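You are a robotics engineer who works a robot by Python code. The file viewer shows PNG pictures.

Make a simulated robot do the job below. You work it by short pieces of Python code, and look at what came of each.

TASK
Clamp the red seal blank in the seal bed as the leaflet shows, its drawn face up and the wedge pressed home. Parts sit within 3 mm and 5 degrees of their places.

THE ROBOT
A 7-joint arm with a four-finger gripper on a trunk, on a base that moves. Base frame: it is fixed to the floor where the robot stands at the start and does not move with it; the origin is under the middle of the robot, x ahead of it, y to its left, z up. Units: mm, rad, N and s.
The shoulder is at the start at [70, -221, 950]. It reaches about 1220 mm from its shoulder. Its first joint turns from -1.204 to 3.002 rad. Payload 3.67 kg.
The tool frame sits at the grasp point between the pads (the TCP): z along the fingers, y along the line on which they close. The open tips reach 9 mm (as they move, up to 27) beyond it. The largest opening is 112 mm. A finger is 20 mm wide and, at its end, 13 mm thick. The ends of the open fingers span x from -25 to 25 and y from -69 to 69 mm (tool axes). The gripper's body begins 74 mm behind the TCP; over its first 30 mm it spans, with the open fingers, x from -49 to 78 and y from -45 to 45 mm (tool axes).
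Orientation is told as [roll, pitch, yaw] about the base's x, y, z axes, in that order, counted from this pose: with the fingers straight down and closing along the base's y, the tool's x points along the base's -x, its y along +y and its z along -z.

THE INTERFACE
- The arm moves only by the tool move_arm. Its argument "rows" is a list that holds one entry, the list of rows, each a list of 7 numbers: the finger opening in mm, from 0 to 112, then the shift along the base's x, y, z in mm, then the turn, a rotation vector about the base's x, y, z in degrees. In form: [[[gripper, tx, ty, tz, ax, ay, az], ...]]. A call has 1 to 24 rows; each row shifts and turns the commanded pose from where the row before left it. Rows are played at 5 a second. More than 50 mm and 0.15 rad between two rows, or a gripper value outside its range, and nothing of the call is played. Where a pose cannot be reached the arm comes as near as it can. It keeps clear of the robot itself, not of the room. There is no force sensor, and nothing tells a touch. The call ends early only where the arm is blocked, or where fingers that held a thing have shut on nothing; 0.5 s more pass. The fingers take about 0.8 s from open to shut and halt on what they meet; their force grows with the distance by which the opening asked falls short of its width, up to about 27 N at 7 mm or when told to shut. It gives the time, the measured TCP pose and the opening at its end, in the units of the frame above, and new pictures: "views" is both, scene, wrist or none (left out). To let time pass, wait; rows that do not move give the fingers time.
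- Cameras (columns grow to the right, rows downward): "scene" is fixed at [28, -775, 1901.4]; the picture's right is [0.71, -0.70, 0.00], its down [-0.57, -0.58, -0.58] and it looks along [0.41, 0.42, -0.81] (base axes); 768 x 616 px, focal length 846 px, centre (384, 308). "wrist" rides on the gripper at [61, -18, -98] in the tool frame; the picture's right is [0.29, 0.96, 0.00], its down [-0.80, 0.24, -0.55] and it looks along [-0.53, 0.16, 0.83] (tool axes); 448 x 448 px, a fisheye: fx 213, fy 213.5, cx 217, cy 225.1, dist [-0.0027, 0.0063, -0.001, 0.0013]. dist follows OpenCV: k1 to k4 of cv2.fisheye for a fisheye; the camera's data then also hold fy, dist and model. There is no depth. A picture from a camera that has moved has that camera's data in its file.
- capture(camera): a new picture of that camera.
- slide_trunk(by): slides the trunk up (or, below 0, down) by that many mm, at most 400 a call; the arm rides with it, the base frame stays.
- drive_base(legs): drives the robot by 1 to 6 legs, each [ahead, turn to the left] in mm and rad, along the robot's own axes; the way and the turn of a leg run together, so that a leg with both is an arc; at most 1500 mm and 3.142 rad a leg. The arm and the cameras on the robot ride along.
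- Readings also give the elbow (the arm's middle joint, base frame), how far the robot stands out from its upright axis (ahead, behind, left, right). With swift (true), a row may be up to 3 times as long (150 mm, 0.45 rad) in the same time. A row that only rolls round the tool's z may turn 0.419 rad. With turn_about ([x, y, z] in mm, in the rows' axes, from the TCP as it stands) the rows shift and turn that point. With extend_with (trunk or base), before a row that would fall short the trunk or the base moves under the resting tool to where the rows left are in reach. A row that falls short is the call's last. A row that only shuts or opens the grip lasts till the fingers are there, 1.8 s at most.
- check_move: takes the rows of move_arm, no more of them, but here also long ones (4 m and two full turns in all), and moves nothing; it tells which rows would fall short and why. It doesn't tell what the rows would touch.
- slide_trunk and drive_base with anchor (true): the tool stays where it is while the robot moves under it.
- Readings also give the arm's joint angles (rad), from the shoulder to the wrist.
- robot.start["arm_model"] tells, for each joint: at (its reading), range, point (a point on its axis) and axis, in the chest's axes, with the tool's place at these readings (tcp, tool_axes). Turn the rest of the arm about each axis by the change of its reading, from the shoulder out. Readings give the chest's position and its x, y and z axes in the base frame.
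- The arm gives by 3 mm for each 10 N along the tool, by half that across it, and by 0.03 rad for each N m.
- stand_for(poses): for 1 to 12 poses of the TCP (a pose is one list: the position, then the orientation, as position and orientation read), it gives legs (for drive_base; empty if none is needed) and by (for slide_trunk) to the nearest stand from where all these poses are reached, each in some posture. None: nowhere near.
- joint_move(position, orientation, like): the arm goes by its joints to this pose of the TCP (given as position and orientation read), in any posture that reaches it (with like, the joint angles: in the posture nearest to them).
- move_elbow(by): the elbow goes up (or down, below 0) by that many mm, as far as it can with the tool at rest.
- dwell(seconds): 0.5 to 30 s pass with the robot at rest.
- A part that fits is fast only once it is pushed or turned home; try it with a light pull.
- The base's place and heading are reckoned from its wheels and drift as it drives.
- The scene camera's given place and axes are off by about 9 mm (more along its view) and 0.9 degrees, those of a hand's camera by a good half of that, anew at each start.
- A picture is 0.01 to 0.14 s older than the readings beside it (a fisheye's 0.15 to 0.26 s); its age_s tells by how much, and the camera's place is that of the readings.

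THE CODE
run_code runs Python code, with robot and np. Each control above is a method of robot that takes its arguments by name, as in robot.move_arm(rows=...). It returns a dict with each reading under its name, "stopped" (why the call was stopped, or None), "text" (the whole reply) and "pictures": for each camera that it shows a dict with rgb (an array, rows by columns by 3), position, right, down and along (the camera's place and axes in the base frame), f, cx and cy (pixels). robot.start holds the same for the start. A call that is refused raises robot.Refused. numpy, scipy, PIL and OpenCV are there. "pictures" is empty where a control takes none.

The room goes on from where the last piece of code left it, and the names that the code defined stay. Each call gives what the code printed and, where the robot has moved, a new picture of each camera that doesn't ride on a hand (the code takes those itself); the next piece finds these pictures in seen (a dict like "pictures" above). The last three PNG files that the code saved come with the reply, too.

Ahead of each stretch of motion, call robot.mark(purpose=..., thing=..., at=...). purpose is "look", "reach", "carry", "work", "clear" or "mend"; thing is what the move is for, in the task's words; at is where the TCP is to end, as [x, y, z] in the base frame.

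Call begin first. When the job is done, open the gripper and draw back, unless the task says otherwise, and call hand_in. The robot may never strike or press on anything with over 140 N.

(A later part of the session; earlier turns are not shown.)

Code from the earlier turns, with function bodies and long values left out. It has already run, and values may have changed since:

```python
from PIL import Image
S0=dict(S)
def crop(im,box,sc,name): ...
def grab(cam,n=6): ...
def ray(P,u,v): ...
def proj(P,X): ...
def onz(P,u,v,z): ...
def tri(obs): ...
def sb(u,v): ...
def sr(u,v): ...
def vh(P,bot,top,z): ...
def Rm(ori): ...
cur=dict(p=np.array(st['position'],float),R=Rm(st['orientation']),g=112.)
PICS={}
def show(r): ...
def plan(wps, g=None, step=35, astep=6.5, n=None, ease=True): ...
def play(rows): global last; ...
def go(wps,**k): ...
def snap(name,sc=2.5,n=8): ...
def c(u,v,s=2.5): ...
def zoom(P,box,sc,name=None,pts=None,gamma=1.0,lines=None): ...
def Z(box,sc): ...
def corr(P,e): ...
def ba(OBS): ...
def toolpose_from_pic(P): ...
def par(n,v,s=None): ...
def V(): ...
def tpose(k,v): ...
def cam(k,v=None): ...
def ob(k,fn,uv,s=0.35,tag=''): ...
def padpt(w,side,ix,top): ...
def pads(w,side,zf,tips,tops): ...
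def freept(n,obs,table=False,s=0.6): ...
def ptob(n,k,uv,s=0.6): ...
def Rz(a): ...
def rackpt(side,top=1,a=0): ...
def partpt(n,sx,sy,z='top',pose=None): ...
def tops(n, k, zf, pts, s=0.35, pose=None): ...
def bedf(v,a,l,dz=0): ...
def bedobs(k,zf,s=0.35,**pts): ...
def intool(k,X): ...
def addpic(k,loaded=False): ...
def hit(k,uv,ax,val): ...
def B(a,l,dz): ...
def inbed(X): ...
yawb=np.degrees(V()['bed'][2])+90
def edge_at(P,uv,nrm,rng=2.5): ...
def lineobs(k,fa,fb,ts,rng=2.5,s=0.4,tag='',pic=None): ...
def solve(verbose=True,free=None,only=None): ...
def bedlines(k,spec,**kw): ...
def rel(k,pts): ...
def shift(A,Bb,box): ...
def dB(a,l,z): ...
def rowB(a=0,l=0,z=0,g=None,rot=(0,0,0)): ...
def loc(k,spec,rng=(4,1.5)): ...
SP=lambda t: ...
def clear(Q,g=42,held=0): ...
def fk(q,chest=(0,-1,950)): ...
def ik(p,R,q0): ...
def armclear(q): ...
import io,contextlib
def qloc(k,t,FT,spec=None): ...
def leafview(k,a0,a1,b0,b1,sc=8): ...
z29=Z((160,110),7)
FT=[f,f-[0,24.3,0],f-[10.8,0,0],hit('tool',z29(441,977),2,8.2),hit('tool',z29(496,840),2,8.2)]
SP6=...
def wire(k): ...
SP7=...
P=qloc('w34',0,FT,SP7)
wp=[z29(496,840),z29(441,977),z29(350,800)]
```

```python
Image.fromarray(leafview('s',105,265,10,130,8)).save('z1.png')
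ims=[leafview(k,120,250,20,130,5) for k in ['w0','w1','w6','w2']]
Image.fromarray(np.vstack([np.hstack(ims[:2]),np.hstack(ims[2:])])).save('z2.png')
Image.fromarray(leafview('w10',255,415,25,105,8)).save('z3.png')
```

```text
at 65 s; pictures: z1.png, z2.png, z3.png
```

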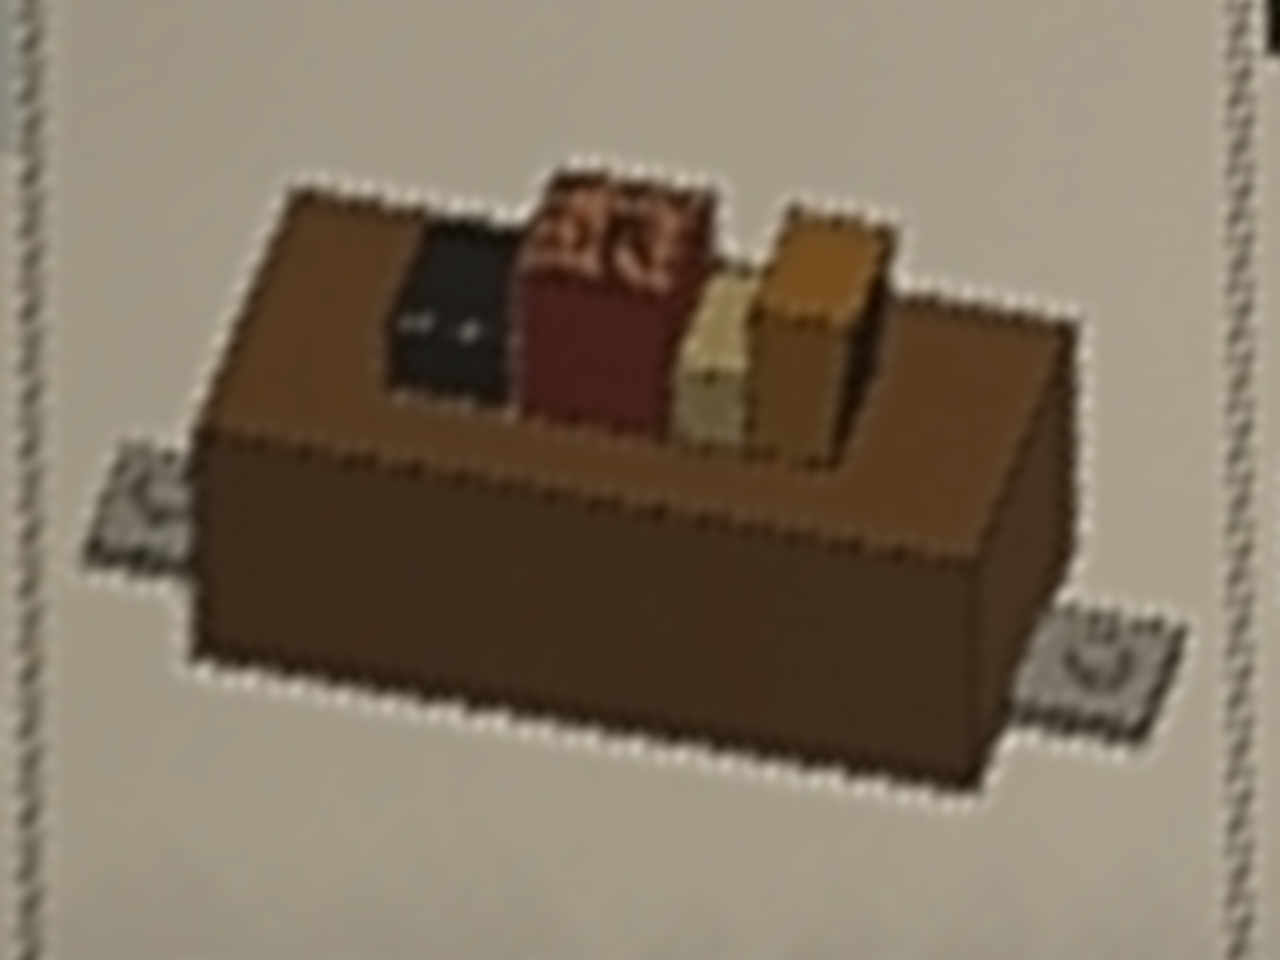

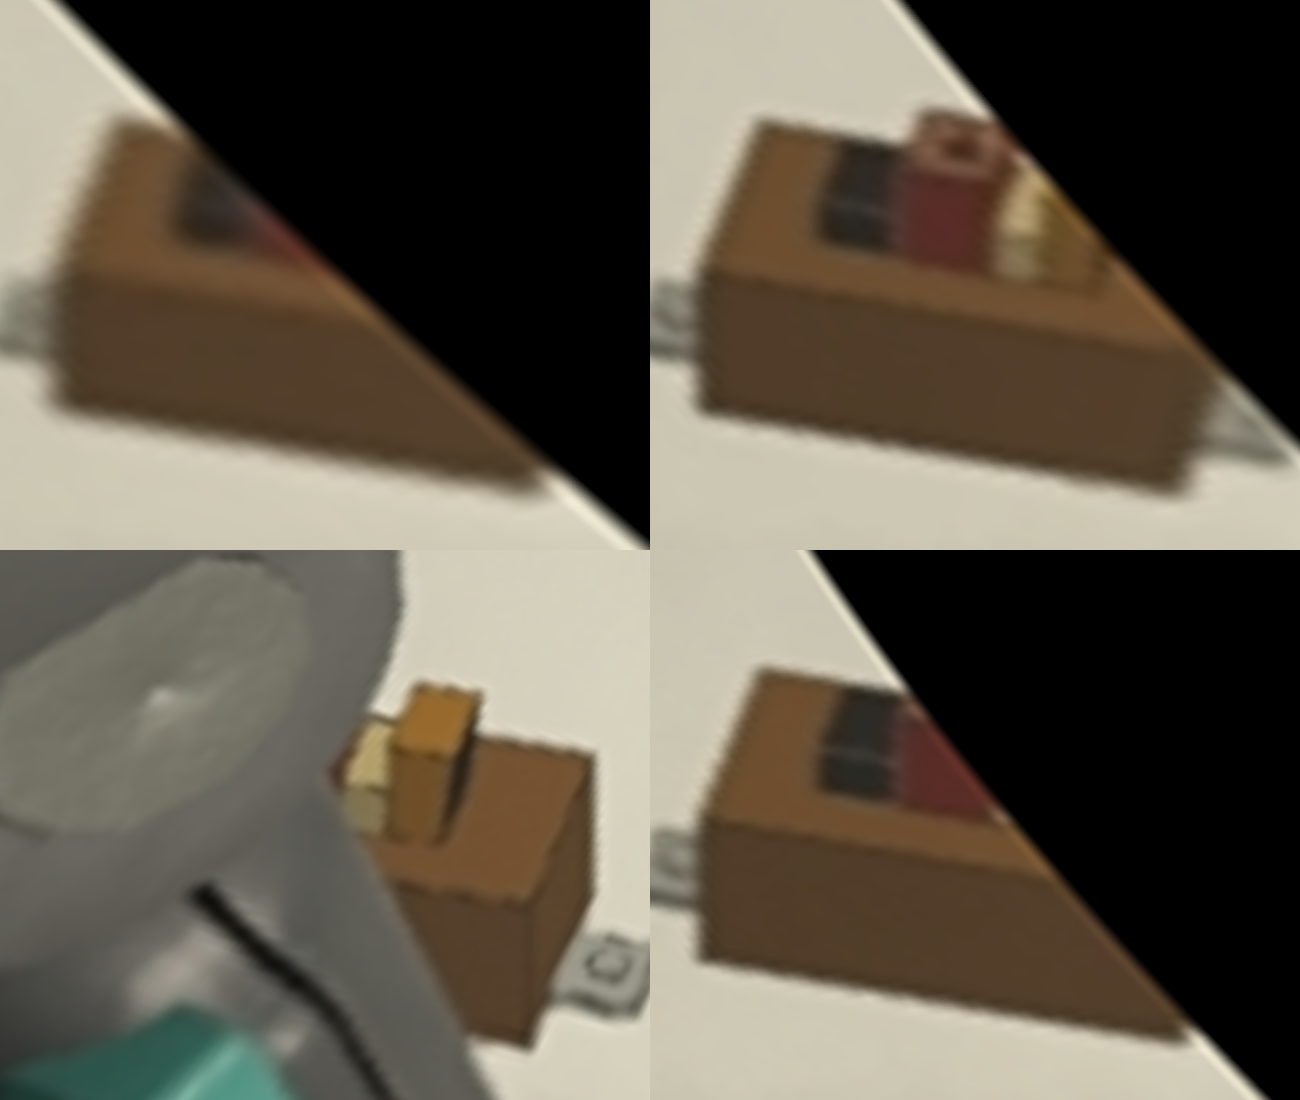

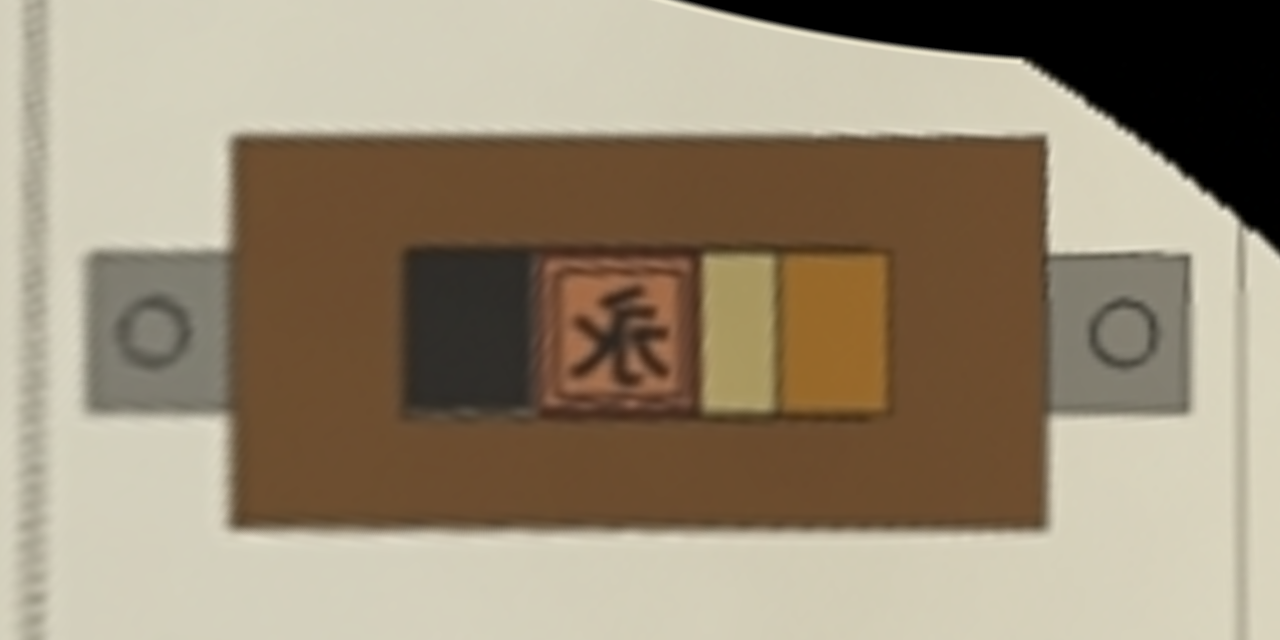

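```python
robot.mark(purpose='work',thing='wedge',at=[float(x) for x in B(0,-48,36).round()])
play([rowB(0,-0.6,7),rowB(0,-0.6,5),rowB(0,0,2.5),rowB(),rowB()])
P=qloc('w35',0,FT,SP7);zoom(P,(160,130,280,305),7,'z2.png',gamma=0.7,lines=wire('w35'));
print(shift(PICS['w34'],P,wp))
```

```text
t 66.1 pos [489.6, -600.3, 820.3] ori [-0.001, -0.002, 1.32] w 25.1 stop None | cmd [ 488.2 -601.4  824.3] [0.    0.    1.322]
   q [2.522, 1.738, 0.923, 2.08, -1.548, -1.892, -0.927] elbow [53.3, -738.5, 887.3] chest [0.1, -2.9, 950.3]
['e_w35 [-0.663  1.168  0.108 -0.     0.     0.   ] +- [0.19 0.22 0.34 0.   0.   0.  ]', 'cost 5.6 w35 0.23 ; ']
tcp in bed [ -0.17 -47.97  36.29] rot [ 0.14 -0.05 -0.11]
   [-15.57  11.92  64.5 ] [-12.   -32.23 -28.18]
   [-15.57 -12.38  64.5 ] [ 12.3  -32.27 -28.16]
   [-26.37  11.92  64.5 ] [-11.98 -21.43 -28.15]
   [-25.51  12.57   8.2 ] [-12.68 -22.42  28.14]
   [-9.14 12.52  8.2 ] [-12.66 -38.79  28.1 ]
[[0.28999999165534973, 0.029999999329447746], [0.15000000596046448, -0.15000000596046448], [0.25999999046325684, 0.10000000149011612]]
at 66 s; pictures: scene, z2.png
```

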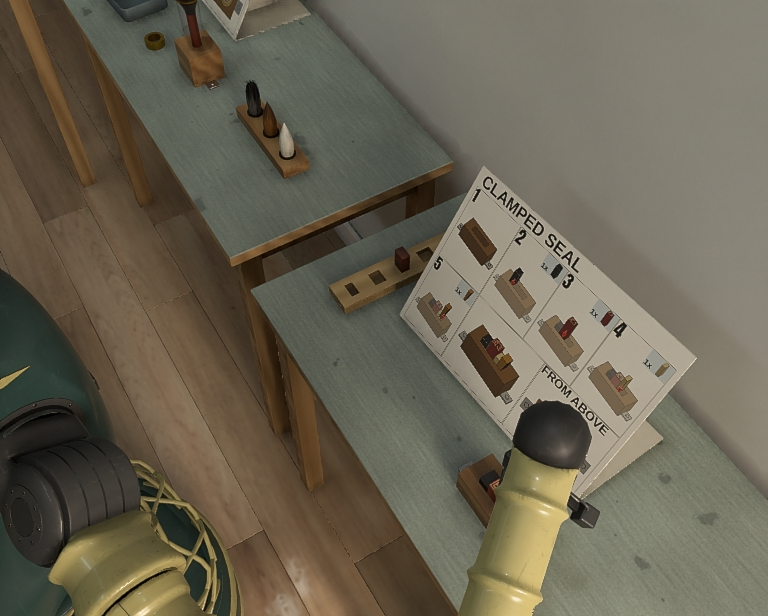

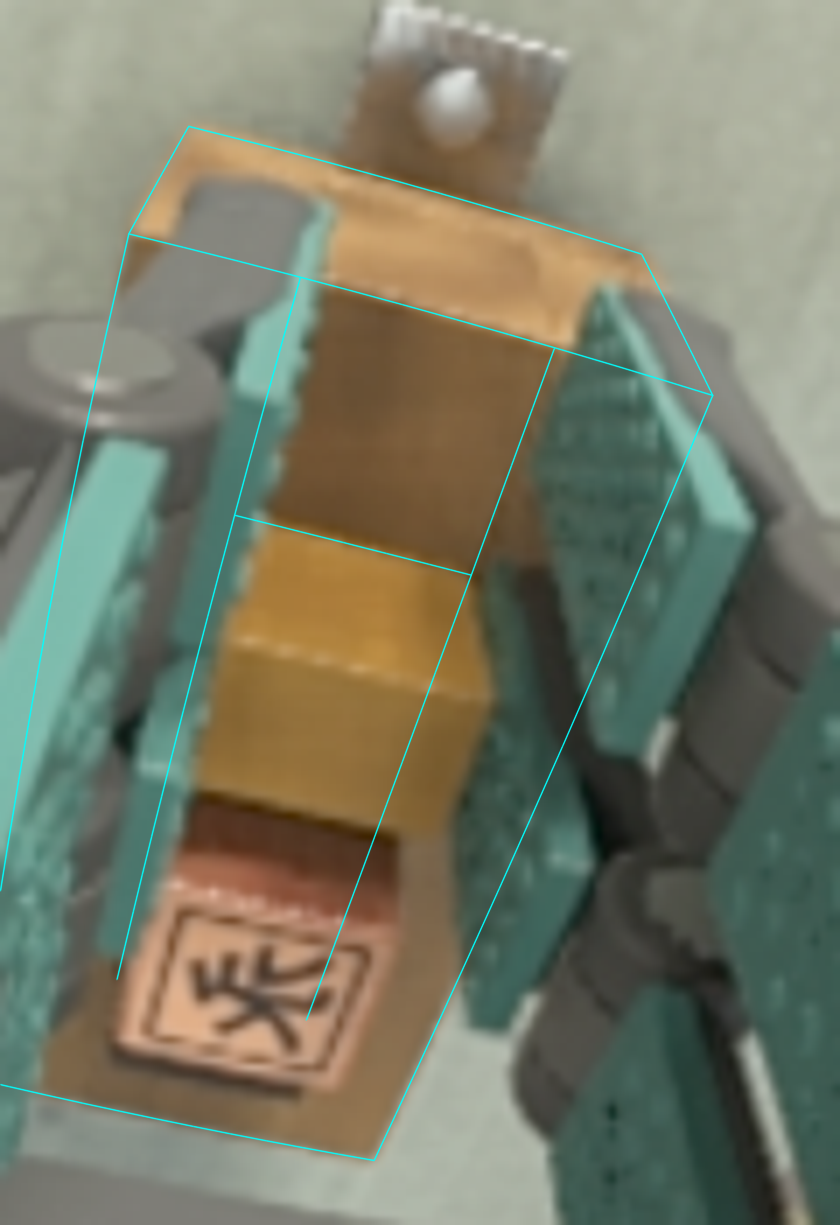

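```python
robot.mark(purpose='clear',thing='wedge',at=[505,-520,925])
play([rowB(0,0,-2.5,g=50),rowB(g=50)])
p0=cur['p'].copy()
rows,Q=plan([(p0+[0,0,36],yawb),((505,-520,925),yawb)],g=70,step=30);print(clear(Q,70))
play(rows+[rowB(g=70)]);P=snap('w36')
with contextlib.redirect_stdout(io.StringIO()) as f: loc('w36',[('fr','fl',.05,.85,5),('nr','nl',.05,.85,5),('fr','nr',.1,.9,2),('fl','nl',.4,.7,2)])
print(f.getvalue().splitlines()[-2:])
zoom(P,(175,60,285,200),9,'z1.png',gamma=0.7,lines=wire('w36')[:4]);
```

```text
t 66.7 pos [488.6, -599.4, 822.6] ori [0.0, 0.002, 1.319] w 50.1 stop None | cmd [ 488.2 -601.4  821.8] [0.    0.    1.322]
   q [2.52, 1.737, 0.923, 2.079, -1.548, -1.895, -0.927] elbow [56.7, -739.4, 891.3] chest [-0.7, -0.5, 949.4]
[57, 65, 77, 88, 97, 103, 105]
t 68.5 pos [505.1, -517.5, 926.0] ori [0.004, 0.005, 1.321] w 69.8 stop None | cmd [ 505. -520.  925.] [0.    0.    1.322]
   q [2.573, 1.532, 0.984, 2.1, -1.325, -1.915, -0.723] elbow [114.8, -737.8, 978.6] chest [-1.0, -1.1, 949.0]
['e_w36 [-0.108  0.049  0.09   0.     0.     0.   ] +- [0.26 0.31 0.52 0.   0.   0.  ]', 'cost 0.7 w36 0.09 ; ']
at 68 s; pictures: scene, w36.png, z1.png
```

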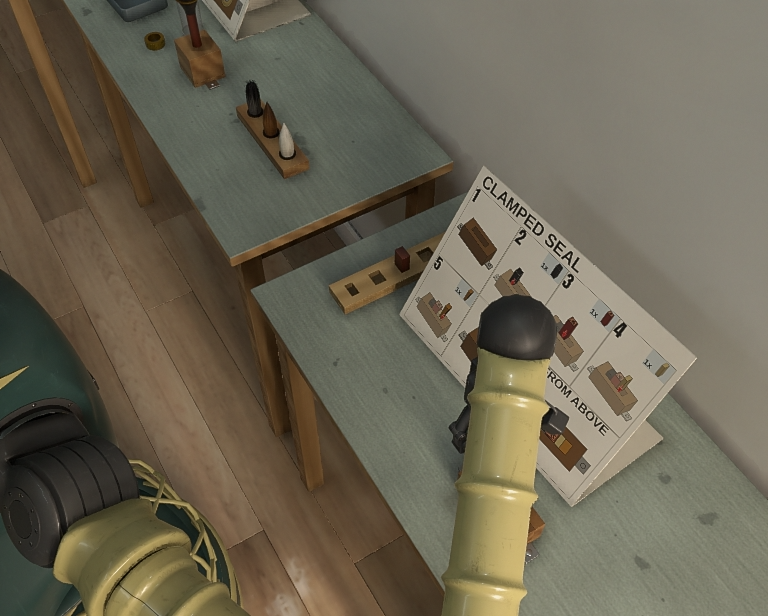

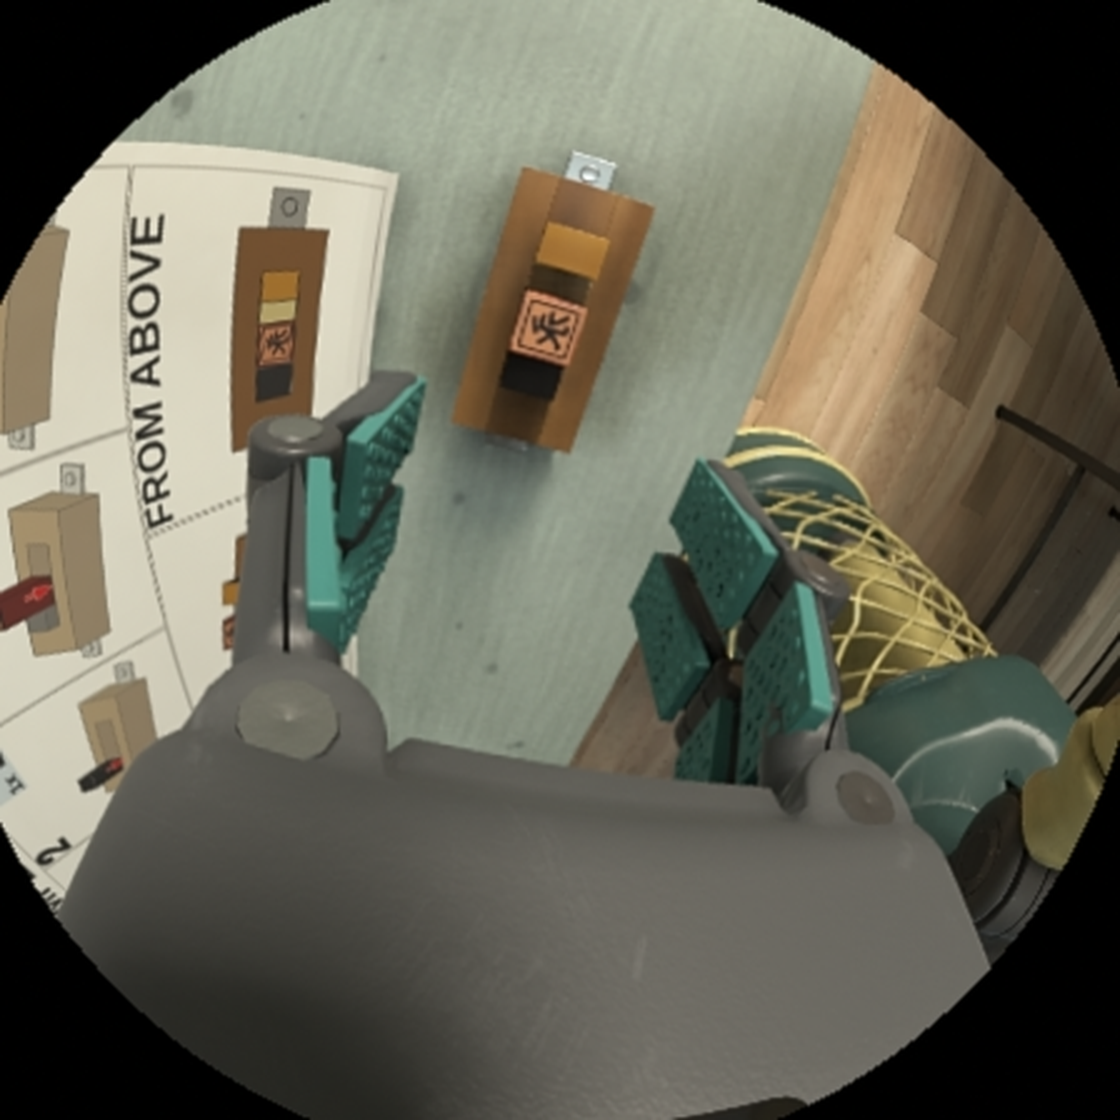

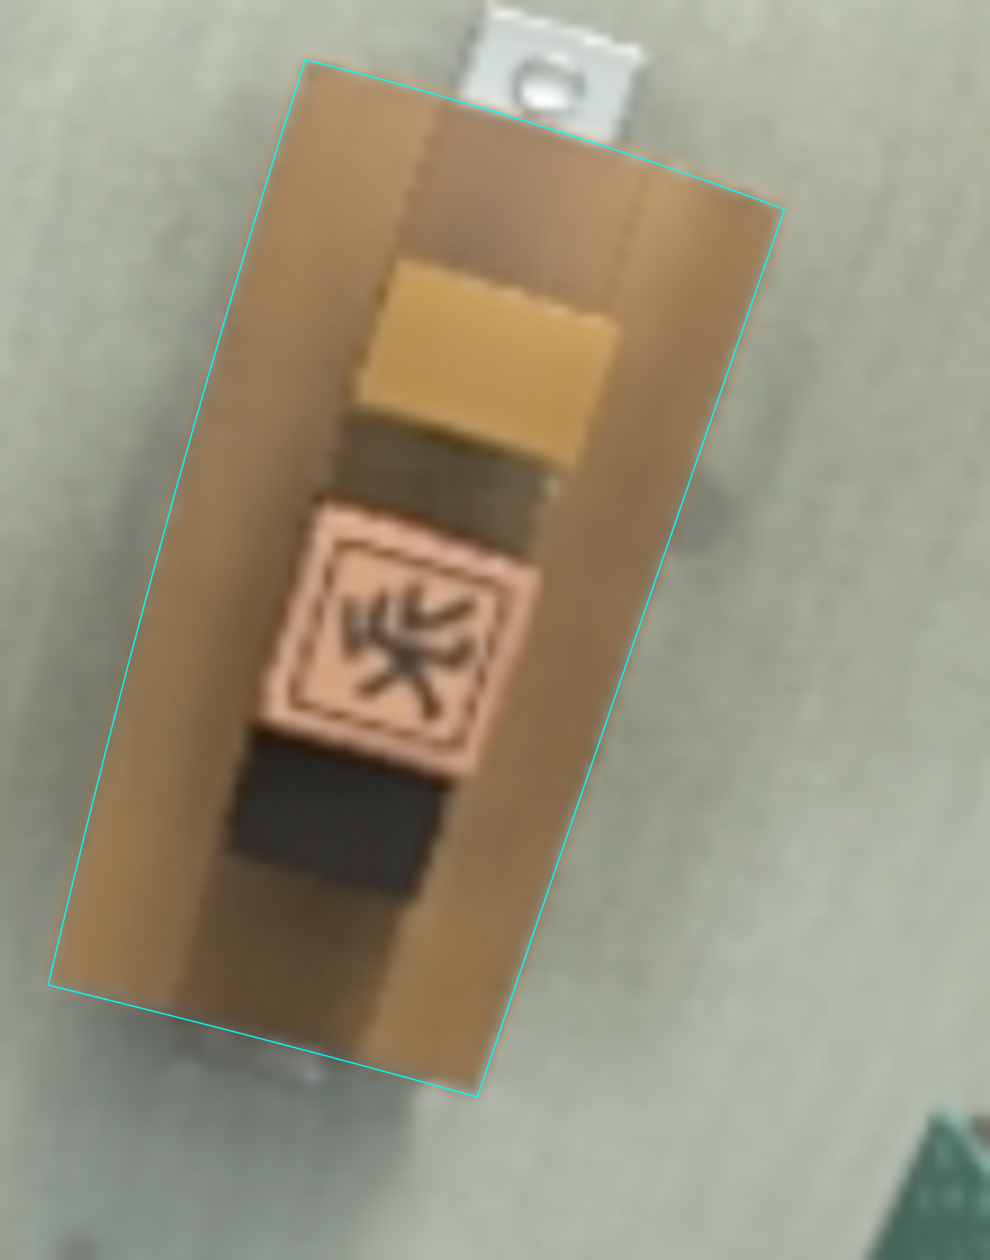

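```python
zf=Z((175,60),9);C=cam('w36');z0=V()['bed'][3]
for n,h,ps in [('wedge',28,[(398,256),(622,327),(351,401),(573,472)]),('seal',28,[(322,497),(544,571),(253,716),(471,783)]),('black',14,[(223,852),(413,903)])]:
    print(n,[inbed(onz(C,*zf(*p),z0+h))[:2].round(1).tolist() for p in ps])
print('leaflet edges',[round((639.5-u)/815*124.3,1) for u in (405,535,698,778,889)])
Sn=grab('scene');print('leaflet, rack shift px',shift(S0,Sn,[(483,166),(696,357),(400,314),(329,286),(402,247)]))
```

```text
wedge [[12.3, -39.2], [-12.6, -38.9], [12.5, -22.2], [-12.5, -21.7]]
seal [[12.5, -11.0], [-13.0, -10.0], [13.0, 15.0], [-12.6, 15.7]]
black [[12.0, 34.9], [-12.1, 34.9]]
leaflet edges [35.8, 15.9, -8.9, -21.1, -38.1]
leaflet, rack shift px [[-0.07000000029802322, -0.14000000059604645], [0.05999999865889549, 0.029999999329447746], [0.019999999552965164, -0.029999999329447746], [-0.05000000074505806, -0.009999999776482582], [-0.0, 0.11999999731779099]]
at 68 s; pictures: none, as the robot has not moved
```

Request:
hand_in()

```text
Handed in.
```

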